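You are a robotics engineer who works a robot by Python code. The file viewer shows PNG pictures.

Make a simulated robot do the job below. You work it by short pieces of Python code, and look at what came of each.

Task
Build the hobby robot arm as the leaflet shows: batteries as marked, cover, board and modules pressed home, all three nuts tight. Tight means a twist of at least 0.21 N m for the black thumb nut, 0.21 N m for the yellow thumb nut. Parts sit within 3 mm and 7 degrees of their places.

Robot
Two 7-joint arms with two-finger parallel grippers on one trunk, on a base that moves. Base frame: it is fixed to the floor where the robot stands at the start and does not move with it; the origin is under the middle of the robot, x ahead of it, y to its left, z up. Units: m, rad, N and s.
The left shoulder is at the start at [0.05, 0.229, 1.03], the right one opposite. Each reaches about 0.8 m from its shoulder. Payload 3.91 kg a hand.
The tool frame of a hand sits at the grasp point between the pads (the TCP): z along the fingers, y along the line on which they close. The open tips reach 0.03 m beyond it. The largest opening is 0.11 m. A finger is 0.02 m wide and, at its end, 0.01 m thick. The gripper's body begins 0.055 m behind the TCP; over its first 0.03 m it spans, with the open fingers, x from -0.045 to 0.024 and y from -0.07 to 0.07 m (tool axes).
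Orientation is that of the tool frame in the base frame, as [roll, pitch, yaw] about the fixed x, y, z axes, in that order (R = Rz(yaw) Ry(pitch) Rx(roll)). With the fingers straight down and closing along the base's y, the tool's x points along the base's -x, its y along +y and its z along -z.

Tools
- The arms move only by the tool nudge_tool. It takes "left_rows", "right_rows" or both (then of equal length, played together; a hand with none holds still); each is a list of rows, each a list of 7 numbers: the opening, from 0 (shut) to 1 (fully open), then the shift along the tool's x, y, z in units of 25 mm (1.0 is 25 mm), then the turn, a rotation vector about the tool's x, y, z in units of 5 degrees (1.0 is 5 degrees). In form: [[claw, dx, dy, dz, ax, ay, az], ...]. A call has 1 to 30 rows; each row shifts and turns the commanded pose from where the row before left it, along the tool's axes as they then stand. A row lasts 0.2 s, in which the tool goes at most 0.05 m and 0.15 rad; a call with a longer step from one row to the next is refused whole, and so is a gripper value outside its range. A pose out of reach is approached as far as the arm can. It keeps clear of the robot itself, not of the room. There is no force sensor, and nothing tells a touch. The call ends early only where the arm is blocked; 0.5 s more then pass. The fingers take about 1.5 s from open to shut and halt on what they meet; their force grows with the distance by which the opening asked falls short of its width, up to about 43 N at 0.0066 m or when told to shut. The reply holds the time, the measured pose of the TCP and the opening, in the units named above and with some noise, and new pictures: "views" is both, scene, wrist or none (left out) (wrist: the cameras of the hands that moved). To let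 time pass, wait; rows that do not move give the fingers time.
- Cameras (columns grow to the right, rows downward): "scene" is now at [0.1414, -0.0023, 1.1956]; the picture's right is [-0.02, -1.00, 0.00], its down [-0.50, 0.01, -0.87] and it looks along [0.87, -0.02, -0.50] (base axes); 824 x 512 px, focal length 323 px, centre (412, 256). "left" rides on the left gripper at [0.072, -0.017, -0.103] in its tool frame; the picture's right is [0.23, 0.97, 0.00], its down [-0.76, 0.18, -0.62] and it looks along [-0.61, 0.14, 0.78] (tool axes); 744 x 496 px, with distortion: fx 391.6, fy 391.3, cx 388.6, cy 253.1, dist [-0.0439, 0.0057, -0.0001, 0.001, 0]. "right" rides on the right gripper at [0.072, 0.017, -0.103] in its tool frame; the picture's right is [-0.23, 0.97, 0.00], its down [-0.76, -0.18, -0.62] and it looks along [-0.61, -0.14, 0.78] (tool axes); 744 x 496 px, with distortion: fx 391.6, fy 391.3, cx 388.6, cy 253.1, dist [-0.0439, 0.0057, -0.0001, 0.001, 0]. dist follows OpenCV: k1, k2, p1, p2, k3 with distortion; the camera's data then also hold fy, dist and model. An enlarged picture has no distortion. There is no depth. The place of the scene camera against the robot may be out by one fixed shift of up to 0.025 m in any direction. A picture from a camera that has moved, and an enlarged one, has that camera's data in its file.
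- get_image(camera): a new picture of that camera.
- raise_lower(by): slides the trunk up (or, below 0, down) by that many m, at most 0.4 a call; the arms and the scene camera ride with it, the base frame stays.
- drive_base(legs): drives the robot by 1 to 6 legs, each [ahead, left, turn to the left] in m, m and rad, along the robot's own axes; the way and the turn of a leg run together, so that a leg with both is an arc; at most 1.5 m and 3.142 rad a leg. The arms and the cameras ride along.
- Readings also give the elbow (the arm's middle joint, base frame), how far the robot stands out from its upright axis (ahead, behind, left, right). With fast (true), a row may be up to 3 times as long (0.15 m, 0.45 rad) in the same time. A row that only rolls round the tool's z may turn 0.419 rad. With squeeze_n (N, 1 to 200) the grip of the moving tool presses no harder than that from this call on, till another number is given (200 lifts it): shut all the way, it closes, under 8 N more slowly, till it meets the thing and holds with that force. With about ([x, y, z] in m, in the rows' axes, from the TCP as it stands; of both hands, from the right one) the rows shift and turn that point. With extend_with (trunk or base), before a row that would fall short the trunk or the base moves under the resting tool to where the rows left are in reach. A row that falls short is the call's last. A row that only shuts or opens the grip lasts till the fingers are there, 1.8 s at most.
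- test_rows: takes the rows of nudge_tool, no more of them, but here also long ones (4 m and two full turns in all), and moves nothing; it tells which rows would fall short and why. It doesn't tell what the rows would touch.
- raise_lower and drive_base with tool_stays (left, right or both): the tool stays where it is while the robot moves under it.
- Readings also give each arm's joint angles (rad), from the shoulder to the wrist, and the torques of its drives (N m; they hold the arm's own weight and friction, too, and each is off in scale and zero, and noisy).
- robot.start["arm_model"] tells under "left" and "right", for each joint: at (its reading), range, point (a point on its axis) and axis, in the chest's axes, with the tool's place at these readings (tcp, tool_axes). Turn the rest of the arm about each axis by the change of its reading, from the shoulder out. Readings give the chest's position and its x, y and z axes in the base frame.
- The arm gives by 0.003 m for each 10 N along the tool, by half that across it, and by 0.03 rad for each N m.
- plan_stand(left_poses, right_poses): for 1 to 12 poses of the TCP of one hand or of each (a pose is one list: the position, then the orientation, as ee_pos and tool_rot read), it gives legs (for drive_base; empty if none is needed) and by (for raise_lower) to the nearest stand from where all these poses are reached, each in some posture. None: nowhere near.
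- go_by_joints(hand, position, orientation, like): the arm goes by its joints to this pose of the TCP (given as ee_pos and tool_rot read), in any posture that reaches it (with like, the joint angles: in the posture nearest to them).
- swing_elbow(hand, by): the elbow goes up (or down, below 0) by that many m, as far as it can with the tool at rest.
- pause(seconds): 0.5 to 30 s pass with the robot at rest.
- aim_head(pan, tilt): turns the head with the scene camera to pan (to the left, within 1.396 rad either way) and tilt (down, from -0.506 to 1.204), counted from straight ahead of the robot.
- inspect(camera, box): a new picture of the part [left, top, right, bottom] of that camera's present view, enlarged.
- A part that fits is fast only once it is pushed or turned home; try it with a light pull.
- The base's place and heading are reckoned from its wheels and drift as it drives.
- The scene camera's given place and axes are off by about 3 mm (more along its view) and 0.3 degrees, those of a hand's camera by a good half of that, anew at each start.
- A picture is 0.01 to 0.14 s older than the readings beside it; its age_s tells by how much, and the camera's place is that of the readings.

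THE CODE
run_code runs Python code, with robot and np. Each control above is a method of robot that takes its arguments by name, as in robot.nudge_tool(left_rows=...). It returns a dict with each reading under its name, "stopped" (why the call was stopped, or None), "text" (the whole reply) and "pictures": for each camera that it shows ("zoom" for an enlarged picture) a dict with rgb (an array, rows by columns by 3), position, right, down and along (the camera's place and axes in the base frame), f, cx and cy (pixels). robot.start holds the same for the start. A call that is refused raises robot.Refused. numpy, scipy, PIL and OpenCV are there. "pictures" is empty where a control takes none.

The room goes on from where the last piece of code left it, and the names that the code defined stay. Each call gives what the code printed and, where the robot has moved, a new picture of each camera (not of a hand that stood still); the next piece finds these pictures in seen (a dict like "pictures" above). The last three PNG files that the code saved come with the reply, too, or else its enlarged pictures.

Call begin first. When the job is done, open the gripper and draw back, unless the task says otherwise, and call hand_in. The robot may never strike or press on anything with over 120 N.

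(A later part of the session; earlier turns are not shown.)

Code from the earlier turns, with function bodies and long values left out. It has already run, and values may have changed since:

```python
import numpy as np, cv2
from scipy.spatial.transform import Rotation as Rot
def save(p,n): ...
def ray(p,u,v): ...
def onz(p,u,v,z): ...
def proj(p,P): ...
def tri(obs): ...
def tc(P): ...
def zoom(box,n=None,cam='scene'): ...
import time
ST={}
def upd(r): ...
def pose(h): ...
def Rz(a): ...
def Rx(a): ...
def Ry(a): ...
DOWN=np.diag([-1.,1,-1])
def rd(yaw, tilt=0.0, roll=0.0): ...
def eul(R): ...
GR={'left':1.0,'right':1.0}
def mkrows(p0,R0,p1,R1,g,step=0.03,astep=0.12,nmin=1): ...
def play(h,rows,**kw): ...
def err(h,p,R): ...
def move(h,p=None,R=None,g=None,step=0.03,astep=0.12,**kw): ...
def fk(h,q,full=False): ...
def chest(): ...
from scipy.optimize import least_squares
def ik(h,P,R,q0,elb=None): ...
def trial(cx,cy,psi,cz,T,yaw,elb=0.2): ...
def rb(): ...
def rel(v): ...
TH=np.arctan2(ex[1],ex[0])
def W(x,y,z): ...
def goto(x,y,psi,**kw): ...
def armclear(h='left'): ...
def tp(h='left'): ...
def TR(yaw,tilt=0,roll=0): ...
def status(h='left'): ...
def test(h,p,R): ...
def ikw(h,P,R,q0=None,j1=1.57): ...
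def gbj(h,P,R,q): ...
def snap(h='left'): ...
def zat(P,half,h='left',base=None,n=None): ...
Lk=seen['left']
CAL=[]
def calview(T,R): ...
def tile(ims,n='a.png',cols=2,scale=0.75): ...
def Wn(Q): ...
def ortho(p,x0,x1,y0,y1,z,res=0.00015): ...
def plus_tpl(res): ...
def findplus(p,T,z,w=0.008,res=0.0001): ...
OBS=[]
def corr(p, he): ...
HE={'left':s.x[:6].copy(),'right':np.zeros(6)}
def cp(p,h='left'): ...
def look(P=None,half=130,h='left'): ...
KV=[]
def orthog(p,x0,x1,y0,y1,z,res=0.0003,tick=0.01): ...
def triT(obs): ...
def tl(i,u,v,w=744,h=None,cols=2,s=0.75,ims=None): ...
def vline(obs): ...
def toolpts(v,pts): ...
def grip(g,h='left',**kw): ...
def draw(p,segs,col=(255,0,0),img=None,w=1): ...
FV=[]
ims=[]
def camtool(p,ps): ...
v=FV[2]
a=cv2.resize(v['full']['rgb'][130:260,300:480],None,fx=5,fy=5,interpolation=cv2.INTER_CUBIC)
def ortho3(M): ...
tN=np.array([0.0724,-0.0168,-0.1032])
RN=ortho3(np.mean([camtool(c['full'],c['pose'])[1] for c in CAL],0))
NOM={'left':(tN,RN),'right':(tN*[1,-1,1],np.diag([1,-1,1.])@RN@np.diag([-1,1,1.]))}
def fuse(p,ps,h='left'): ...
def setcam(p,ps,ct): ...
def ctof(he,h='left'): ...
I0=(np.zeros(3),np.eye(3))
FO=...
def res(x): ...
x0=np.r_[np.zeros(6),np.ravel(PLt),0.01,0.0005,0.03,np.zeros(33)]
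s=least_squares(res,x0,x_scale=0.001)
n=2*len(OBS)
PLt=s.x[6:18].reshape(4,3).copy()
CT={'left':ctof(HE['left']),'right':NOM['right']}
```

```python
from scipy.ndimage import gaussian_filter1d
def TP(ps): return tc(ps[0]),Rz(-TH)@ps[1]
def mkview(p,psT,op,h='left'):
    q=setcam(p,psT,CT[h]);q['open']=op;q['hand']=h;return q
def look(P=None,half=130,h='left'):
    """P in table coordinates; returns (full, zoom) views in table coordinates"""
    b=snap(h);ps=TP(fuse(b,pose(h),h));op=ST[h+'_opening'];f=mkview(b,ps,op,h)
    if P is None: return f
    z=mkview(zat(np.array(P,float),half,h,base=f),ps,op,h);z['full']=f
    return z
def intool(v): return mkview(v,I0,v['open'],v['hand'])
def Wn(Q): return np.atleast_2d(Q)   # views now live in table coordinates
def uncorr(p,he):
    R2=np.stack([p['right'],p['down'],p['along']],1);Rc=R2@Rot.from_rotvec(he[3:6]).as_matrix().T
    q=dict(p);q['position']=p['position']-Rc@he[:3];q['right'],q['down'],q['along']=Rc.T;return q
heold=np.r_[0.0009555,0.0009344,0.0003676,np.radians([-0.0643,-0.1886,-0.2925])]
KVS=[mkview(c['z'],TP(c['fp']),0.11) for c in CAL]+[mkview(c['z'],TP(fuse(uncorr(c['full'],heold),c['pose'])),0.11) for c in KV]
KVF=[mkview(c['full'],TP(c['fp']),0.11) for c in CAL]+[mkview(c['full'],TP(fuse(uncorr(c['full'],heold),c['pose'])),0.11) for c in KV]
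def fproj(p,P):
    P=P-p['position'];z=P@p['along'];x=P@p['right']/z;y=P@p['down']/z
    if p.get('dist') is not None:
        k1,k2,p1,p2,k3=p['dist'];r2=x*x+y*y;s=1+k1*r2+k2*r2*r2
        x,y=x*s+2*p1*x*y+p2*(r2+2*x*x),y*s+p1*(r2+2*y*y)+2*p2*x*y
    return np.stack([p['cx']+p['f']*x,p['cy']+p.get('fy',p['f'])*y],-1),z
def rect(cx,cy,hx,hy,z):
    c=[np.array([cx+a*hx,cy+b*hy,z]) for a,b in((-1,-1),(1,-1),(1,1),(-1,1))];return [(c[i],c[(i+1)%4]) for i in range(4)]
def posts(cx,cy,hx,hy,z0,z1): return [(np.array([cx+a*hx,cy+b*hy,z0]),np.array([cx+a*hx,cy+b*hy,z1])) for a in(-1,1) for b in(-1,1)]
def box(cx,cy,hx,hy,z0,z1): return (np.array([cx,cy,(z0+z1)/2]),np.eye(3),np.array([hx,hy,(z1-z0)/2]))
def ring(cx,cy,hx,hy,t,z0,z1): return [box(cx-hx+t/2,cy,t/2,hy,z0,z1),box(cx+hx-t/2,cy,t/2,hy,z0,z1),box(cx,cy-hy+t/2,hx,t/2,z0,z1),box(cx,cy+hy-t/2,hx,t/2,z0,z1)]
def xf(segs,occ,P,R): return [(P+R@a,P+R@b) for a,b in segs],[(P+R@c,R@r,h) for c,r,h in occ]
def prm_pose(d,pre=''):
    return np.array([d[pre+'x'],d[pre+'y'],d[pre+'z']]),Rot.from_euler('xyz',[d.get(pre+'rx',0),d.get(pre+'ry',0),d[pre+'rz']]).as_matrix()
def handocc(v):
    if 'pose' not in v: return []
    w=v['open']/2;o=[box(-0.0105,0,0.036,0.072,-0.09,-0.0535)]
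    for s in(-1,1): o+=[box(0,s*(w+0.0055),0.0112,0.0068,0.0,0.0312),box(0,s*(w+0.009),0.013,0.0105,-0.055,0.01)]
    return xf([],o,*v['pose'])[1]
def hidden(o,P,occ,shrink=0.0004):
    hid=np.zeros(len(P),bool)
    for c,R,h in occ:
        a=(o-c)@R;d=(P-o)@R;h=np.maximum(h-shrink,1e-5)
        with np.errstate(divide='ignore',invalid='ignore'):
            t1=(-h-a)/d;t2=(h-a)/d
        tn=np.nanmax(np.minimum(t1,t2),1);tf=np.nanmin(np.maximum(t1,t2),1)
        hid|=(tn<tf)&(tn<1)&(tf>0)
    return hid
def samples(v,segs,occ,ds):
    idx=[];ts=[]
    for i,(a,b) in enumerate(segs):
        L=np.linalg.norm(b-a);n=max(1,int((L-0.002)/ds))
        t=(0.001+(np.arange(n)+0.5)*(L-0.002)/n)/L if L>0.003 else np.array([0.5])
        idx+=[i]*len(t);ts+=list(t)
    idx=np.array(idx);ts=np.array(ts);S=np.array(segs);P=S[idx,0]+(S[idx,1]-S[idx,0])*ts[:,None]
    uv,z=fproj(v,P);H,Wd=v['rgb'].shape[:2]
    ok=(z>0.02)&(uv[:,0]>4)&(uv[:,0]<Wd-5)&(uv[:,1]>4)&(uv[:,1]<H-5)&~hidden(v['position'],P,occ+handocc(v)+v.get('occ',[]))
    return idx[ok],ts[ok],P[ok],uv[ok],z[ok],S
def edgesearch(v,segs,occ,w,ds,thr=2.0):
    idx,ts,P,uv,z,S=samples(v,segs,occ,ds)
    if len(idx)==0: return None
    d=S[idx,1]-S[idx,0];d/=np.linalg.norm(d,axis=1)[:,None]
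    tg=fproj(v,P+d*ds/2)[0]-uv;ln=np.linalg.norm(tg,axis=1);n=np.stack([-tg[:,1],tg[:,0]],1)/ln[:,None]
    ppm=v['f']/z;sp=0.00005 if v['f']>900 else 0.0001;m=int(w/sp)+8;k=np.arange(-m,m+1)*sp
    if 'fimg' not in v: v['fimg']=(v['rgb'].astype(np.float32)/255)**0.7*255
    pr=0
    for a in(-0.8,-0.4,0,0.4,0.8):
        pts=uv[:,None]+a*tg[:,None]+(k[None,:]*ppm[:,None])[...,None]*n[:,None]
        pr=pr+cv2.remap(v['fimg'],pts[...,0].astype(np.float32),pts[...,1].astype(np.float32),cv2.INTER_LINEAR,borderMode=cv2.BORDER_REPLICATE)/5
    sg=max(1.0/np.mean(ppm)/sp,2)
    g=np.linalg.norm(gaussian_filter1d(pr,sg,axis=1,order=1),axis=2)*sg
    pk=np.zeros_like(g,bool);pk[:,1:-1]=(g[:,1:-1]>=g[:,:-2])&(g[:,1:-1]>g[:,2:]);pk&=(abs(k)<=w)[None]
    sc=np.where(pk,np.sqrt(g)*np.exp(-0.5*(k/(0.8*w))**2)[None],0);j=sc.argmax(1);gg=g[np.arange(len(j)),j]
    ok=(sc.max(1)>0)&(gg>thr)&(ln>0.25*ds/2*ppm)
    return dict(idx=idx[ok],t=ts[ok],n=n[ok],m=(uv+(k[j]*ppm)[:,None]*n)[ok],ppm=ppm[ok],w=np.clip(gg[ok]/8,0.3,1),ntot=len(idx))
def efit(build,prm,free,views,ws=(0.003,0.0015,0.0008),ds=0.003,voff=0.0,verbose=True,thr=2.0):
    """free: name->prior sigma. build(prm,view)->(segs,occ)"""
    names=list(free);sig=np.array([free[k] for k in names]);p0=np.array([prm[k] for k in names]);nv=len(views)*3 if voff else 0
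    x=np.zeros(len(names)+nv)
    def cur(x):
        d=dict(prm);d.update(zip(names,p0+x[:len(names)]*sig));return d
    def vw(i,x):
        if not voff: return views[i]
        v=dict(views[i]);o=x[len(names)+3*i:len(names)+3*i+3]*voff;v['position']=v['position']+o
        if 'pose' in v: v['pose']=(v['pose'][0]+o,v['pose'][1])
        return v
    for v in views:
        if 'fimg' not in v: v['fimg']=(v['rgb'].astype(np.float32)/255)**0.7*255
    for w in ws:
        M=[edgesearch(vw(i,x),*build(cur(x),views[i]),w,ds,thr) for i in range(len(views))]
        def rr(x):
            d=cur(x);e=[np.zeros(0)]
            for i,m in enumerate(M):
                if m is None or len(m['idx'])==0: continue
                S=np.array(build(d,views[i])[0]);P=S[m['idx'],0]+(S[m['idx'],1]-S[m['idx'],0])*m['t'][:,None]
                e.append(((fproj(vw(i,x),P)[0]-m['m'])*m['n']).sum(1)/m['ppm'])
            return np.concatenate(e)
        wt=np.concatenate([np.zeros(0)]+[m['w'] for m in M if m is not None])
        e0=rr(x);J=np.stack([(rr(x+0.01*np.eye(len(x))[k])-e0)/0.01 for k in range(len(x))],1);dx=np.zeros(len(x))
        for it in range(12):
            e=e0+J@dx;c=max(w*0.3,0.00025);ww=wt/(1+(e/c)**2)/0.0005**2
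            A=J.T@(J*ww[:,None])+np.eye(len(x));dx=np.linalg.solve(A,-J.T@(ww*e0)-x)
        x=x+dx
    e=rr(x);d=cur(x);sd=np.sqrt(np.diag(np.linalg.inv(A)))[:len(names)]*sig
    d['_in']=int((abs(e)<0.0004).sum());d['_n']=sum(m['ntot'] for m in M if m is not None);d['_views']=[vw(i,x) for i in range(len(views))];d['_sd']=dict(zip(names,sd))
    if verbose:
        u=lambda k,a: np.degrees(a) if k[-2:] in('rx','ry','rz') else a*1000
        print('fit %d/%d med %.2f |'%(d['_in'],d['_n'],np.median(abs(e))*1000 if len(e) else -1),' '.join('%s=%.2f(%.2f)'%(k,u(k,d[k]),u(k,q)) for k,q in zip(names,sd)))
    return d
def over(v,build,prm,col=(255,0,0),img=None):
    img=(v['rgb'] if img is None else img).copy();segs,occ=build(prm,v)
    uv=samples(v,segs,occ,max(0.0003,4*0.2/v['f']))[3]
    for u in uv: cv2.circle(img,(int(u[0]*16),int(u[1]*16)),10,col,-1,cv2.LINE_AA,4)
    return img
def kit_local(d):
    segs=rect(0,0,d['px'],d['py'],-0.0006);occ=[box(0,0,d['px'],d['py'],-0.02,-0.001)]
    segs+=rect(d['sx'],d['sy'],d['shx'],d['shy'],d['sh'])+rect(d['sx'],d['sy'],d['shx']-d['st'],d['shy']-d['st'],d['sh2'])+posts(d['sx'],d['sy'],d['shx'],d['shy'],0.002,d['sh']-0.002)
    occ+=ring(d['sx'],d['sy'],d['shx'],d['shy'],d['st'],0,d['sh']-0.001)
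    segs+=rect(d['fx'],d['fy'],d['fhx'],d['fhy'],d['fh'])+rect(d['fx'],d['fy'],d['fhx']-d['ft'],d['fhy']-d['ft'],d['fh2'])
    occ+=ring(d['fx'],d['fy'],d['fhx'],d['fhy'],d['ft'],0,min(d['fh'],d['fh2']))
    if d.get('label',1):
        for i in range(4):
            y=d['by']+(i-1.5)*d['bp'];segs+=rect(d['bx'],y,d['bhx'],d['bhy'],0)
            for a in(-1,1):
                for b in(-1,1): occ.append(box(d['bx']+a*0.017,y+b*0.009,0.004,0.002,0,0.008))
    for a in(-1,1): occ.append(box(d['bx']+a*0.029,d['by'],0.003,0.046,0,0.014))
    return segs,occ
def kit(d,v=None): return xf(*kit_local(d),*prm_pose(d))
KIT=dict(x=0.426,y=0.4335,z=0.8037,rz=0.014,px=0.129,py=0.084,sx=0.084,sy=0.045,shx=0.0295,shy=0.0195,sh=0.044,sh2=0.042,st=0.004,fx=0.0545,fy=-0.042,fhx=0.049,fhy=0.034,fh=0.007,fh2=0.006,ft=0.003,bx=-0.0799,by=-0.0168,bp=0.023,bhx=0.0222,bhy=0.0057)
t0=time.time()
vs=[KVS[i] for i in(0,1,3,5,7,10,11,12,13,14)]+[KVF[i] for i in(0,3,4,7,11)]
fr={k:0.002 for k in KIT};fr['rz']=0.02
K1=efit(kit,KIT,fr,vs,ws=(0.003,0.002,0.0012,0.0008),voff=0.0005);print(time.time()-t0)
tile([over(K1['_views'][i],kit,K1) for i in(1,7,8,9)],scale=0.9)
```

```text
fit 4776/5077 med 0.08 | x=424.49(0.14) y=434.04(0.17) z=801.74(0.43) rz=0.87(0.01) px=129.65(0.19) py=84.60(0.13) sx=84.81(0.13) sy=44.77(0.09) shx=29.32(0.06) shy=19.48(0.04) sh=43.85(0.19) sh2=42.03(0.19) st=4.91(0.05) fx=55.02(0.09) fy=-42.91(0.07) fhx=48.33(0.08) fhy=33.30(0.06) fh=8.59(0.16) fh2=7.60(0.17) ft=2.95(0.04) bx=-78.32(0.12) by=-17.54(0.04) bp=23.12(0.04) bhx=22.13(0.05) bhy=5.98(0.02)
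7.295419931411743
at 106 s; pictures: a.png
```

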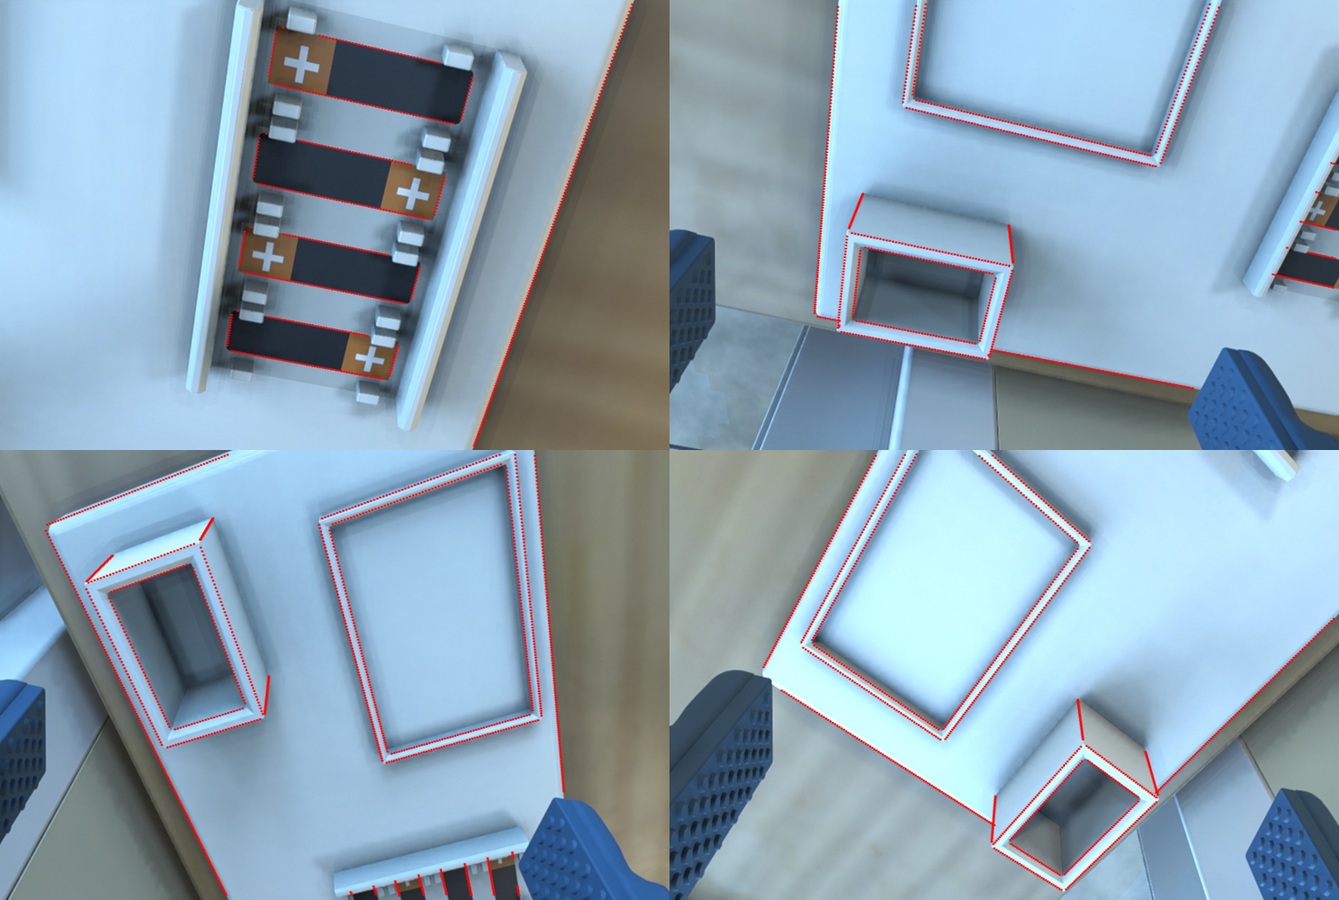

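```python
KIT.update({k:K1[k] for k in KIT});KIT['bp']=0.023;KIT['z']=0.803
fr={k:0.001 for k in KIT if k!='bp'};fr['rz']=0.02
K1=efit(kit,KIT,fr,vs,ws=(0.002,0.0012,0.0008),voff=0.0005);KIT.update({k:K1[k] for k in KIT})
def holder_local(d):
    segs=[];occ=[]
    for i in range(4):
        y=d['by']+(i-1.5)*d['bp']
        for a in(-1,1):
            for b in(-1,1):
                segs+=rect(d['bx']+a*d['cx'],y+b*d['cy'],d['chx'],d['chy'],d['ch']);occ.append(box(d['bx']+a*d['cx'],y+b*d['cy'],d['chx'],d['chy'],0,d['ch']))
    for a in(-1,1):
        segs+=rect(d['bx']+a*d['wx'],d['by'],d['whx'],d['why'],d['wh'])+posts(d['bx']+a*d['wx'],d['by'],d['whx'],d['why'],0,d['wh']);occ.append(box(d['bx']+a*d['wx'],d['by'],d['whx'],d['why'],0,d['wh']))
    return segs,occ
def holder(d,v=None): return xf(*holder_local(d),*prm_pose(d))
H=dict(KIT,cx=0.017,cy=0.009,chx=0.003,chy=0.0013,ch=0.006,wx=0.029,whx=0.003,why=0.046,wh=0.012)
hv=[K1['_views'][i] for i in range(6)]
H1=efit(holder,H,{k:0.002 for k in['cx','cy','chx','chy','ch','wx','whx','why','wh']},hv,ws=(0.002,0.0015,0.001,0.0006),ds=0.002)
tile([over(hv[i],holder,H1) for i in(1,2,3,4)],scale=0.9)
```

```text
fit 4821/5075 med 0.09 | x=424.37(0.13) y=433.72(0.14) z=802.97(0.20) rz=0.88(0.01) px=129.09(0.08) py=84.24(0.05) sx=84.66(0.08) sy=44.73(0.07) shx=29.30(0.04) shy=19.43(0.04) sh=43.29(0.15) sh2=41.46(0.16) st=4.92(0.04) fx=54.81(0.06) fy=-42.72(0.05) fhx=48.11(0.05) fhy=33.20(0.04) fh=8.38(0.15) fh2=7.45(0.15) ft=2.96(0.04) bx=-77.99(0.07) by=-17.47(0.03) bhx=22.03(0.04) bhy=5.96(0.02)
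fit 1413/1634 med 0.10 | cx=16.99(0.04) cy=8.88(0.04) chx=2.94(0.04) chy=1.45(0.04) ch=6.82(0.11) wx=27.86(0.02) whx=2.55(0.02) why=45.82(0.07) wh=13.79(0.07)
at 106 s; pictures: a.png
```

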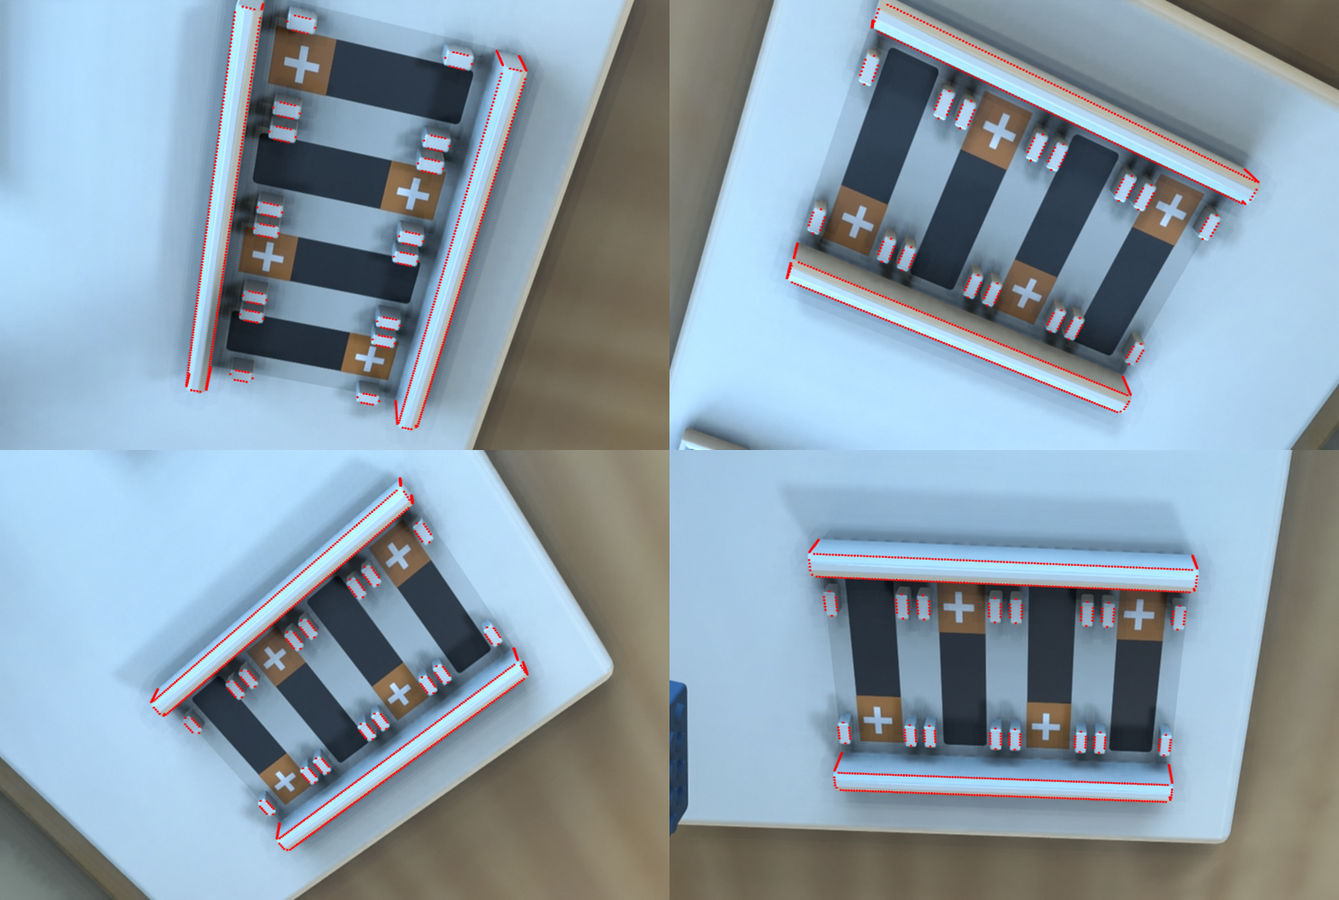

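```python
KIT.update({k:H1[k] for k in['cx','cy','chx','chy','ch','wx','whx','why','wh']})
def mv(T=None,R=None,h='left',**kw):
    """move in table coordinates; R is a table-frame rotation"""
    p=None if T is None else W(*T)
    r=move(h,p,None if R is None else Rz(TH)@R,**kw)
    e=np.linalg.norm(pose(h)[0]-p) if p is not None else 0
    if e>0.004: print('SHORT by',round(e,4),r['text'][-300:] if r['stopped'] else [l for l in r['text'].split('\n') if 'short' in l])
    return r
def YR(yaw,tilt=0,roll=0): return rd(np.radians(yaw),np.radians(tilt),np.radians(roll))
def tpose(h='left'): return TP(pose(h))
before=look(h='right')
grip(0.7)
mv((0.80,0.22,1.05),YR(55))
goto(0.68,-0.325,0.2)
after=look(h='right')
tile([ortho(before,0.5,1.5,-0.8,0.3,0.005,0.002),ortho(after,0.5,1.5,-0.8,0.3,0.005,0.002)],scale=1)
status()
```

```text
drive None dt 1.9 [ 0.6808 -0.3241  0.    ] 0.20192850524616857
left T [1.0063 0.2176 1.0498] yaw 54.8 z [ 0.0013 -0.0009 -1.    ] open 0.0771 q [1.396, 1.346, -1.33, 1.63, 1.538, -1.644, 1.031] clear (array([0.198, 0.199, 0.413]), array([0.707, 0.22 , 1.219])) chest 1.2293
at 110 s; pictures: scene, right, left, a.png
```

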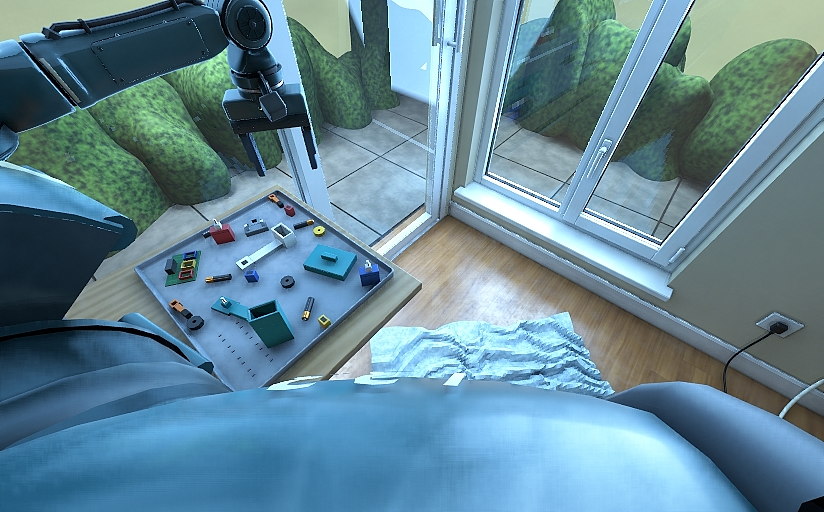

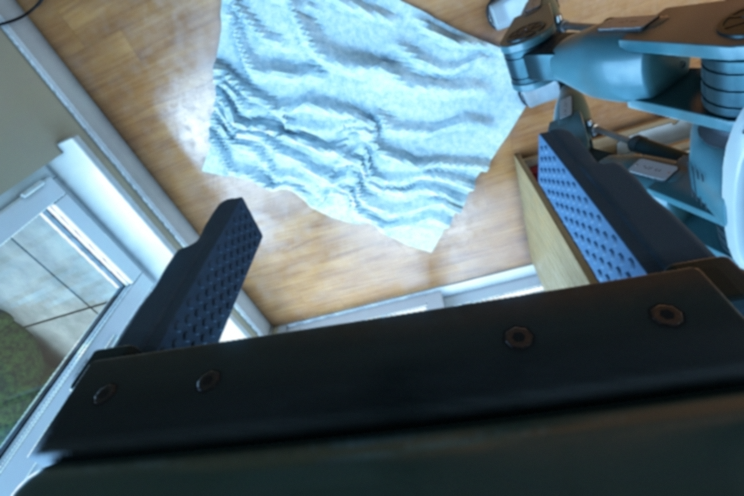

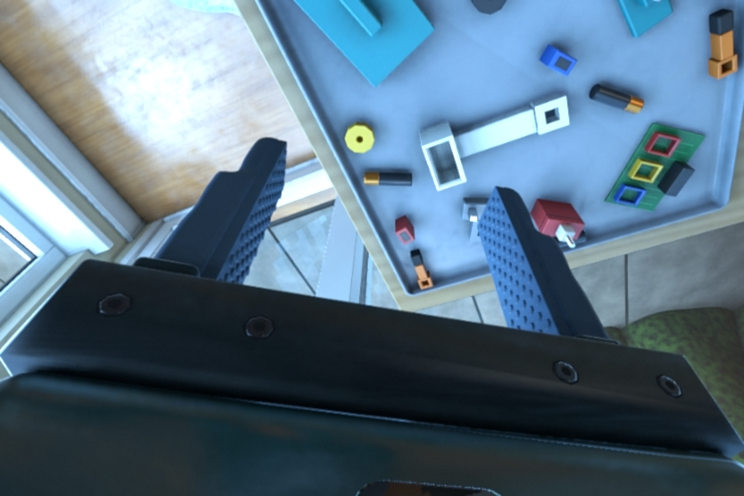

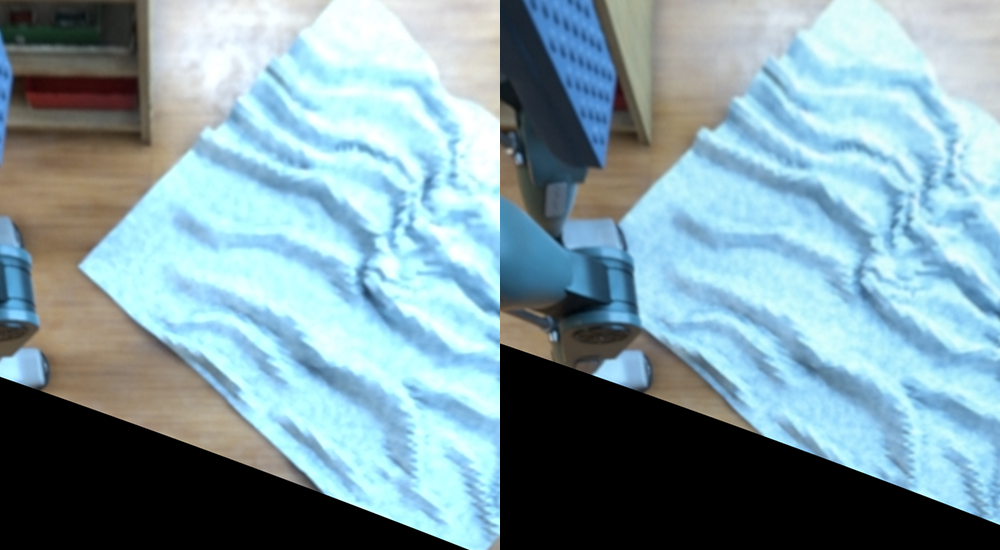

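```python
def bat_local(d,cam):
    L=d['L']/2;r=d['r'];c=np.array([0,cam[1],cam[2]]);D=np.linalg.norm(c);u=c/D;w=np.array([0,-u[2],u[1]])
    segs=[]
    for s in(-1,1):
        o=u*r*r/D+s*w*r*np.sqrt(1-(r/D)**2);segs.append((o+[-L+0.001,0,0],o+[L-0.001,0,0]))
    for x,rr in((-L,r-0.0003),(L,r-0.0003),(d['band'],r)):
        pts=[np.array([x,rr*np.cos(a)*1.009,rr*np.sin(a)*1.009]) for a in np.linspace(0,2*np.pi,17)];segs+=list(zip(pts[:-1],pts[1:]))
    occ=[(np.zeros(3),Rx(a),np.array([L+0.0002,r*0.93,r*0.42])) for a in np.radians([0,45,90,135])]
    return segs,occ
def bat(d,v):
    P,R=prm_pose(d);return xf(*bat_local(d,R.T@(v['position']-P)),P,R)
def settle(t=0.5): upd(robot.pause(seconds=t))
def views_of(T,poses,half=90):
    out=[]
    for P,R in poses:
        mv(P,R);settle();out.append(look(T,half))
    return out
BAT=dict(L=0.0495,r=0.007,band=0.01)
T=(0.83,0.325,0.789)
vA=views_of(T,[((0.82,0.31,0.95),YR(53)),((0.83,0.315,0.92),YR(143))]);status()
bA=dict(BAT,x=0.83,y=0.325,z=0.789,rz=np.radians(143))
bA=efit(bat,bA,dict(x=0.005,y=0.005,z=0.005,rz=0.1,L=0.001,r=0.0005,band=0.002),vA,ws=(0.006,0.004,0.002,0.001),voff=0.0004)
tile([over(v,bat,bA) for v in bA['_views']],scale=0.9)
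```

```text
left T [0.8301 0.3148 0.9192] yaw 142.75 z [-0.0026 -0.0051 -1.    ] open 0.0771 q [1.161, 1.756, -1.632, 1.625, 1.632, -1.107, 2.138] clear (array([0.188, 0.165, 0.26 ]), array([0.585, 0.205, 1.244])) chest 1.23
fit 115/126 med 0.10 | x=828.98(0.31) y=327.95(0.42) z=791.17(1.21) rz=142.31(0.27) L=48.28(0.29) r=6.83(0.07) band=9.63(0.18)
at 117 s; pictures: scene, left, a.png
```

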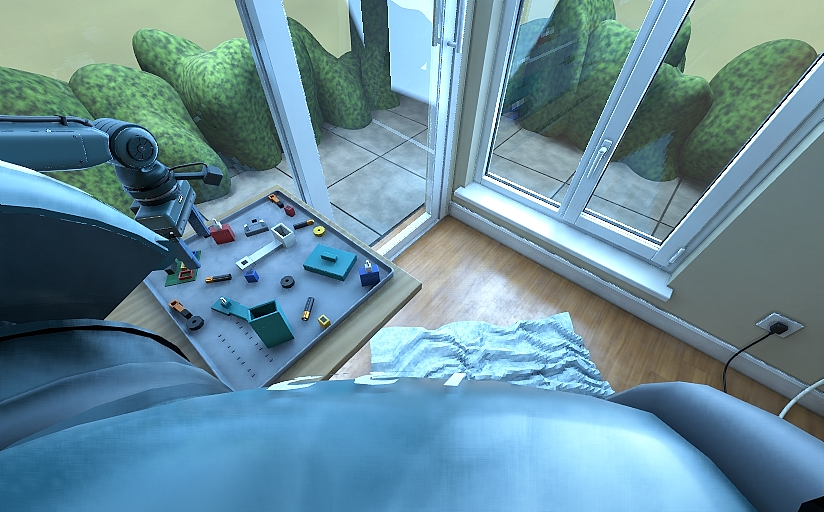

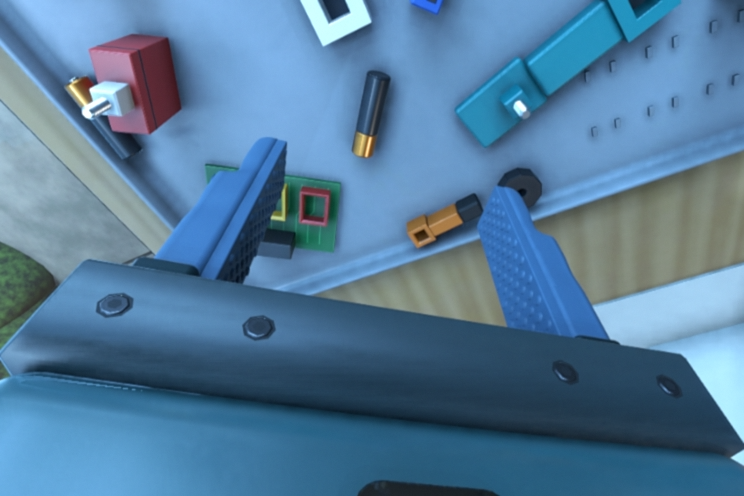

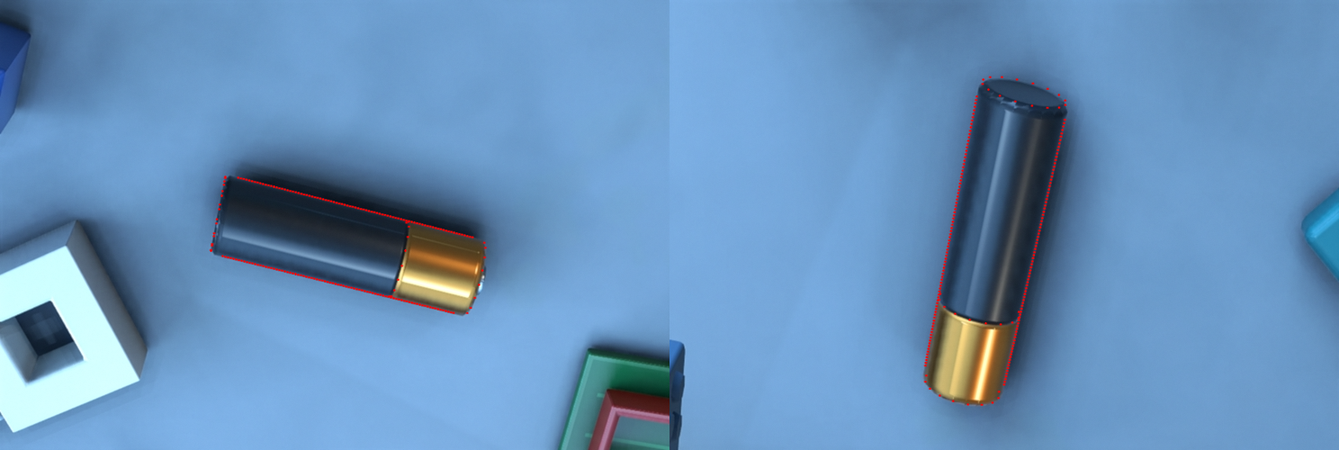

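```python
BAT=dict(L=0.0488,r=0.007,band=0.0098)
def nud(d=(0,0,0),rv=(0,0,0),h='left',n=None,g=None,about=None,**kw):
    """relative step: d in table axes (m), rv in table axes (deg); about: table point"""
    P,R=tpose(h);d=np.array(d,float);rv=np.radians(rv);dR=Rot.from_rotvec(rv).as_matrix()
    P1=P+d if about is None else np.array(about)+d+dR@(P-np.array(about))
    if g is not None: GR[h]=g
    return play(h,mkrows(P,R,P1,dR@R,GR[h],nmin=n or 1),**kw)
grip(0.3);mv((0.829,0.328,0.87),YR(142.3));settle()
def relb():
    v=look((0.829,0.328,0.789),80);P,R=v['pose']
    f=efit(bat,dict(bA,**BAT,z=0.789),dict(x=0.003,y=0.003,z=0.003,rz=0.05),[v],ws=(0.003,0.0015,0.0008),verbose=False)
    return (P-prm_pose(f)[0])*1000,(tp()-[0.829,0.328,0.789])*1000,Rot.from_matrix(R@YR(142.3).T).as_rotvec()*57.3
print(*relb())
for d in [(0,0,0),(0,0,0),(0.0005,0,0),(0.0005,0,0),(0.001,0,0),(-0.002,0,0),(0,0.0005,0),(0,0.001,0),(0,-0.0015,0),(0,0,0.01),(0,0,-0.01),(0,0,0.01),(0,0,-0.01)]:
    nud(d);settle();print(np.array(d)*1000,*relb(),ST['chest position'])
```

```text
[ 2.2097  0.7999 82.1912] [ 0.1067  0.9651 80.2   ] [0.3902 0.0092 0.0059]
[0 0 0] [ 2.0459  0.8504 82.2092] [-0.0342  0.9769 80.2   ] [0.3893 0.0185 0.0108] [0.9049, -0.7453, 1.23]
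[0 0 0] [ 2.2209  0.7757 82.4355] [-0.0342  0.9769 80.2   ] [0.388  0.0159 0.0085] [0.9049, -0.7453, 1.23]
[0.5 0.  0. ] [ 2.2282  0.7667 82.3804] [-0.0342  0.9769 80.2   ] [0.388  0.0159 0.0085] [0.9049, -0.7453, 1.23]
[0.5 0.  0. ] [ 2.838  -0.     82.4093] [ 1.3571 -0.2039 80.3   ] [ 0.3473 -0.0344 -0.0007] [0.9049, -0.7453, 1.23]
[1. 0. 0.] [ 3.6909  0.6424 82.2854] [ 1.7333  0.9    80.2   ] [ 0.3697 -0.0385  0.0121] [0.9049, -0.7453, 1.23]
[-2.  0.  0.] [ 1.5772  0.3085 82.7363] [-0.8214  0.0494 81.2   ] [ 0.3564 -0.0227  0.0441] [0.9049, -0.7453, 1.23]
[0.  0.5 0. ] [ 1.7016  0.2928 82.7036] [-0.6805  0.0376 81.2   ] [ 0.3558 -0.0261  0.0384] [0.9049, -0.7453, 1.23]
[0. 1. 0.] [ 2.0456  1.6532 82.8896] [ 0.201   2.0925 82.1   ] [0.3578 0.0195 0.001 ] [0.9049, -0.7453, 1.23]
[ 0.  -1.5  0. ] [ 1.8047  0.1733 82.829 ] [ 0.0539  1.1824 81.2   ] [0.3754 0.0084 0.0081] [0.9049, -0.7453, 1.23]
[ 0.  0. 10.] [ 1.8406  0.3411 92.7619] [-0.146   0.4895 90.9   ] [ 0.3356  0.026  -0.0054] [0.9049, -0.7453, 1.23]
[  0.   0. -10.] [ 1.5361  0.289  82.3071] [-0.6097  0.8831 82.1   ] [ 0.3679  0.0116 -0.0051] [0.9049, -0.7453, 1.23]
[ 0.  0. 10.] [ 1.7857  0.4162 93.2133] [ 0.7114  0.5597 92.3   ] [ 0.3224 -0.0055 -0.0325] [0.9049, -0.7453, 1.23]
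[  0.   0. -10.] [ 1.7842  0.297  82.8095] [ 0.3296  0.2369 81.    ] [0.3512 0.0302 0.0128] [0.9049, -0.7453, 1.23]
at 132 s; pictures: scene, left, 216_zoom.png, 220_zoom.png, 224_zoom.png
```

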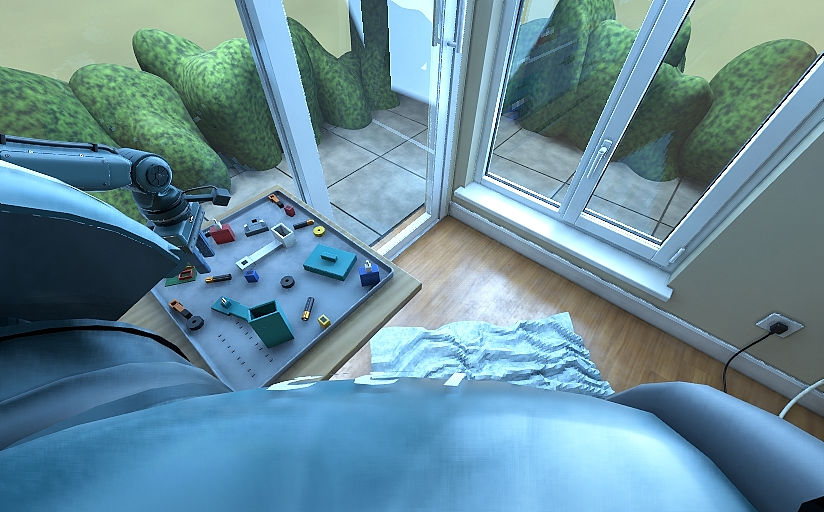

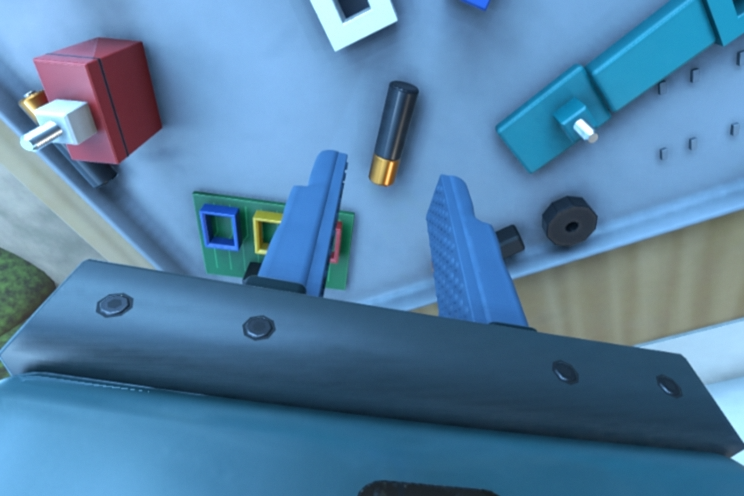

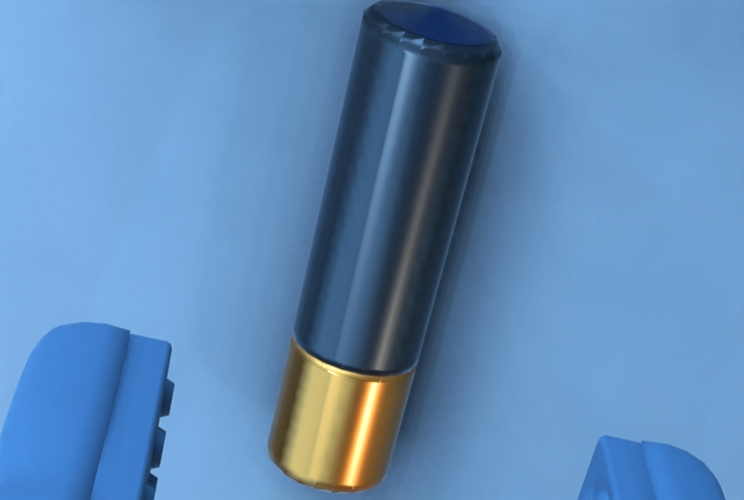

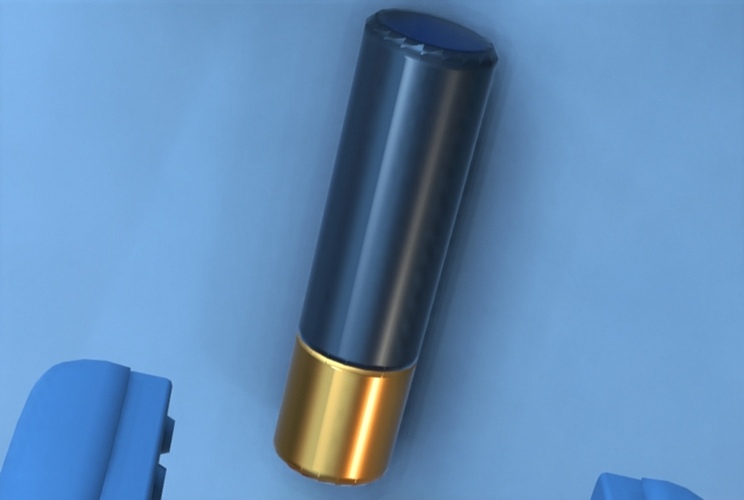

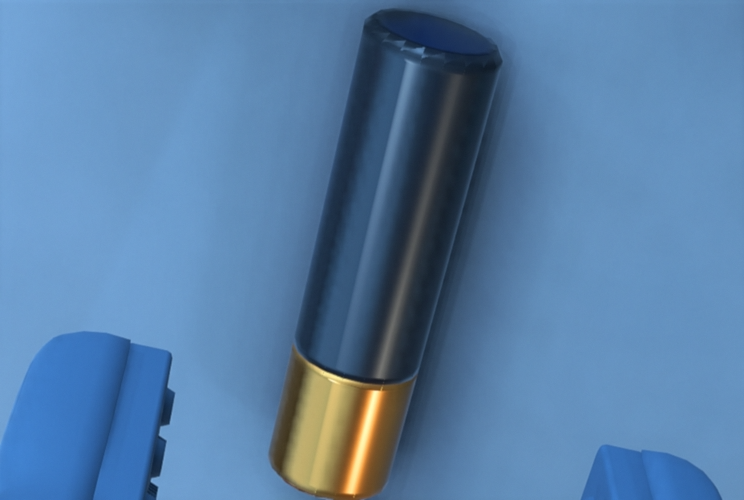

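```python
def rerr(R,h='left'): return np.degrees(Rot.from_matrix(R@tpose(h)[1].T).as_rotvec())
nud((-0.0023,0.0001,-0.045),rerr(YR(142.3)),n=2);settle()
v=look((0.829,0.328,0.789),100);P,R=v['pose']
f=efit(bat,dict(bA,**BAT,x=0.8275,z=0.788),dict(x=0.003,y=0.003,z=0.003,rz=0.05),[v],ws=(0.003,0.0015,0.0008))
print(P,(P-prm_pose(f)[0])*1000)
a=over(v,bat,f)
Pb,Rb=prm_pose(f);tgt=Pb+Rb@[0.0006,0,0]+[0,0,0.027]
nud(tgt-P);settle();status()
grip(0.0,squeeze_n=20);settle();print(ST['left_opening'])
v1=look(tgt-[0,0,0.027],100)
nud((0,0,0.05),n=3);settle();status()
v2=look(tp()-[0,0,0.027],100)
tile([a,v1,v2],cols=3,scale=0.6)
```

```text
fit 62/63 med 0.07 | x=827.37(0.31) y=327.70(0.16) z=787.72(0.67) rz=142.33(0.33)
[0.827  0.3286 0.8263] [-0.3467  0.8906 38.5824]
left T [0.8263 0.3278 0.8138] yaw 142.3 z [ 0.0004 -0.0061 -1.    ] open 0.0337 q [0.988, 1.548, -1.777, 1.375, 1.754, -0.801, 2.032] clear (array([0.163, 0.144, 0.267]), array([0.638, 0.217, 1.212])) chest 1.23
0.0128
left T [0.8271 0.3273 0.8639] yaw 142.3 z [ 0.0004 -0.0061 -1.    ] open 0.0128 q [1.04, 1.653, -1.689, 1.482, 1.695, -0.935, 2.065] clear (array([0.176, 0.153, 0.262]), array([0.613, 0.213, 1.231])) chest 1.23
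at 137 s; pictures: scene, left, a.png
```

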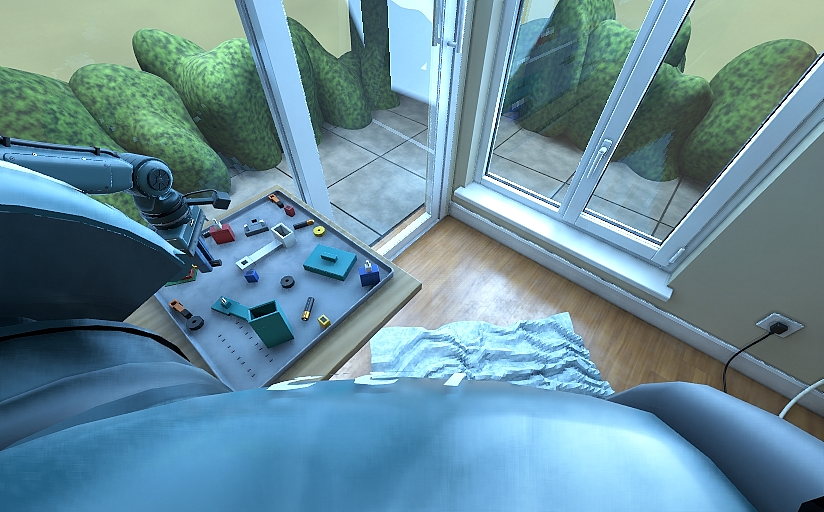

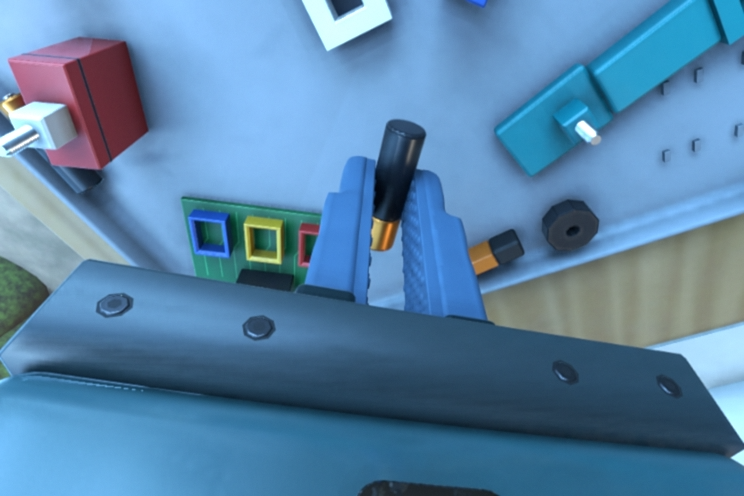

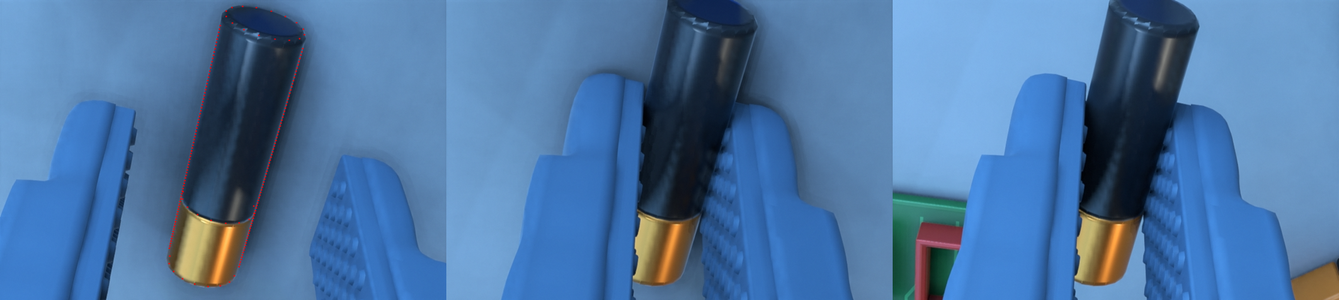

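```python
def inhand(build,prm,free,half=110,ws=(0.003,0.0015,0.0008),c=(0,0,0.027),**kw):
    P,R=tpose();v=intool(look(P+R@np.array(c),half));f=efit(build,prm,free,[v],ws=ws,**kw);return f,v
hb,v=inhand(bat,dict(BAT,x=0.0005,y=0,z=0.0262,rz=np.pi),dict(x=0.002,y=0.0005,z=0.0007,rz=0.02,ry=0.02))
a=over(v,bat,hb)
def elbow_ok(lim=0.125):
    for i in range(3):
        c=armclear()[0][:2].min()
        if c>=lim: return True
        z0=ST['left_elbow'][2];upd(robot.swing_elbow(hand='left',by=float(min(0.05,lim-c+0.025))))
        print('swing',c,'->',armclear()[0],ST['left_joint angles'])
        if ST['left_elbow'][2]<z0+0.003: break
    return armclear()[0][:2].min()>0.095
def mvs(T,R=None,dz=0.035,**kw):
    P0,R0=tpose();T=np.array(T,float);R=R0 if R is None else R
    n=int(max(1,np.ceil(max(P0[2]-T[2],0)/dz),np.ceil(np.linalg.norm((T-P0)[:2])/0.12)));rv=Rot.from_matrix(R@R0.T).as_rotvec()
    for i in range(1,n+1):
        mv(P0+(T-P0)*i/n,Rot.from_rotvec(rv*i/n).as_matrix()@R0,**kw)
        if not elbow_ok(): raise Exception('arm near the leaflet')
def travel(x,yaw=None,z=1.06,y=0.38,dx=0.06,ry=-0.322):
    P,R=tpose();cx=tc(rb()[0])[0]
    if P[2]<z-0.01: mvs((P[0],P[1],z))
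    mvs((P[0] if P[0]>0.7 and P[1]<0.33 else cx+dx,y,z),R if yaw is None else YR(yaw))
    mvs((cx+dx,y,z))
    assert armclear()[1][2]>1.17,armclear()
    goto(x,ry,0.2)
travel(0.36,yaw=150)
mvs((0.346,0.42,0.93),YR(180.9));settle();status()
v=look();Kf=efit(kit,KIT,dict(x=0.005,y=0.005,z=0.002,rz=0.02),[v],ws=(0.008,0.004,0.002,0.001))
tile([a,over(v,kit,Kf)],scale=0.9)
```

```text
Traceback (most recent call last):
  File "code39", line 4, in <module>
    hb,v=inhand(bat,dict(BAT,x=0.0005,y=0,z=0.0262,rz=np.pi),dict(x=0.002,y=0.0005,z=0.0007,rz=0.02,ry=0.02))
         ~~~~~~^^^^^^^^^^^^^^^^^^^^^^^^^^^^^^^^^^^^^^^^^^^^^^^^^^^^^^^^^^^^^^^^^^^^^^^^^^^^^^^^^^^^^^^^^^^^^^
  File "code39", line 3, in inhand
    P,R=tpose();v=intool(look(P+R@np.array(c),half));f=efit(build,prm,free,[v],ws=ws,**kw);return f,v
                                                       ~~~~^^^^^^^^^^^^^^^^^^^^^^^^^^^^^^^
  File "code33", line 77, in efit
    names=list(free);sig=np.array([free[k] for k in names]);p0=np.array([prm[k] for k in names]);nv=len(views)*3 if voff else 0
                                                                         ~~~^^^
KeyError: 'ry'
at 137 s; pictures: 242_zoom.png
```

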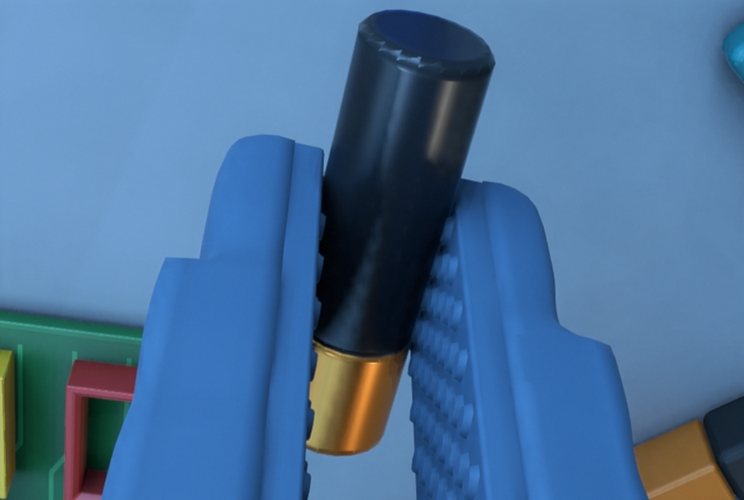

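```python
def intool(v): return mkview(v,(np.zeros(3),DOWN),v['open'],v['hand'])
def inhand(build,prm,free,half=110,ws=(0.003,0.0015,0.0008),c=(0,0,0.027),**kw):
    prm=dict(dict(rx=0,ry=0),**prm)
    P,R=tpose();v=intool(look(P+R@np.array(c),half));f=efit(build,prm,free,[v],ws=ws,**kw);return f,v
hb,v=inhand(bat,dict(BAT,x=-0.0005,y=0,z=-0.0262,rz=0),dict(x=0.002,y=0.0005,z=0.0007,rz=0.02,ry=0.02))
a=over(v,bat,hb)
def elbow_ok(lim=0.125):
    for i in range(3):
        c=armclear()[0][:2].min()
        if c>=lim: return True
        z0=ST['left_elbow'][2];upd(robot.swing_elbow(hand='left',by=float(min(0.05,lim-c+0.025))))
        print('swing',c,'->',armclear()[0],ST['left_joint angles'])
        if ST['left_elbow'][2]<z0+0.003: break
    return armclear()[0][:2].min()>0.095
def mvs(T,R=None,dz=0.035,**kw):
    P0,R0=tpose();T=np.array(T,float);R=R0 if R is None else R
    n=int(max(1,np.ceil(max(P0[2]-T[2],0)/dz),np.ceil(np.linalg.norm((T-P0)[:2])/0.12)));rv=Rot.from_matrix(R@R0.T).as_rotvec()
    for i in range(1,n+1):
        mv(P0+(T-P0)*i/n,Rot.from_rotvec(rv*i/n).as_matrix()@R0,**kw)
        if not elbow_ok(): raise Exception('arm near the leaflet')
def travel(x,yaw=None,z=1.06,y=0.38,dx=0.06,ry=-0.322):
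    P,R=tpose();cx=tc(rb()[0])[0]
    if P[2]<z-0.01: mvs((P[0],P[1],z))
    mvs((P[0] if P[0]>0.7 and P[1]<0.33 else cx+dx,y,z),R if yaw is None else YR(yaw))
    mvs((cx+dx,y,z))
    assert armclear()[1][2]>1.17,armclear()
    goto(x,ry,0.2)
travel(0.36,yaw=150)
mvs((0.346,0.42,0.93),YR(180.9));settle();status()
v=look();Kf=efit(kit,KIT,dict(x=0.005,y=0.005,z=0.002,rz=0.02),[v],ws=(0.008,0.004,0.002,0.001))
tile([a,over(v,kit,Kf)],scale=0.9)
```

```text
fit 29/31 med 0.06 | x=-0.80(0.31) y=0.21(0.19) z=-26.25(0.58) rz=0.29(0.52) ry=0.60(0.85)
drive None dt 2.5 [ 0.3585 -0.3231  0.    ] 0.19992850524616856
left T [0.3464 0.4194 0.929 ] yaw 181.14 z [-0.0011  0.0056 -1.    ] open 0.0128 q [1.286, 1.939, -1.847, 1.244, 1.861, -1.094, 2.182] clear (array([0.194, 0.158, 0.213]), array([0.213, 0.183, 1.25 ])) chest 1.229
fit 167/224 med 0.16 | x=423.12(0.12) y=433.33(0.14) z=802.65(0.21) rz=0.73(0.10)
at 147 s; pictures: scene, right, left, a.png
```

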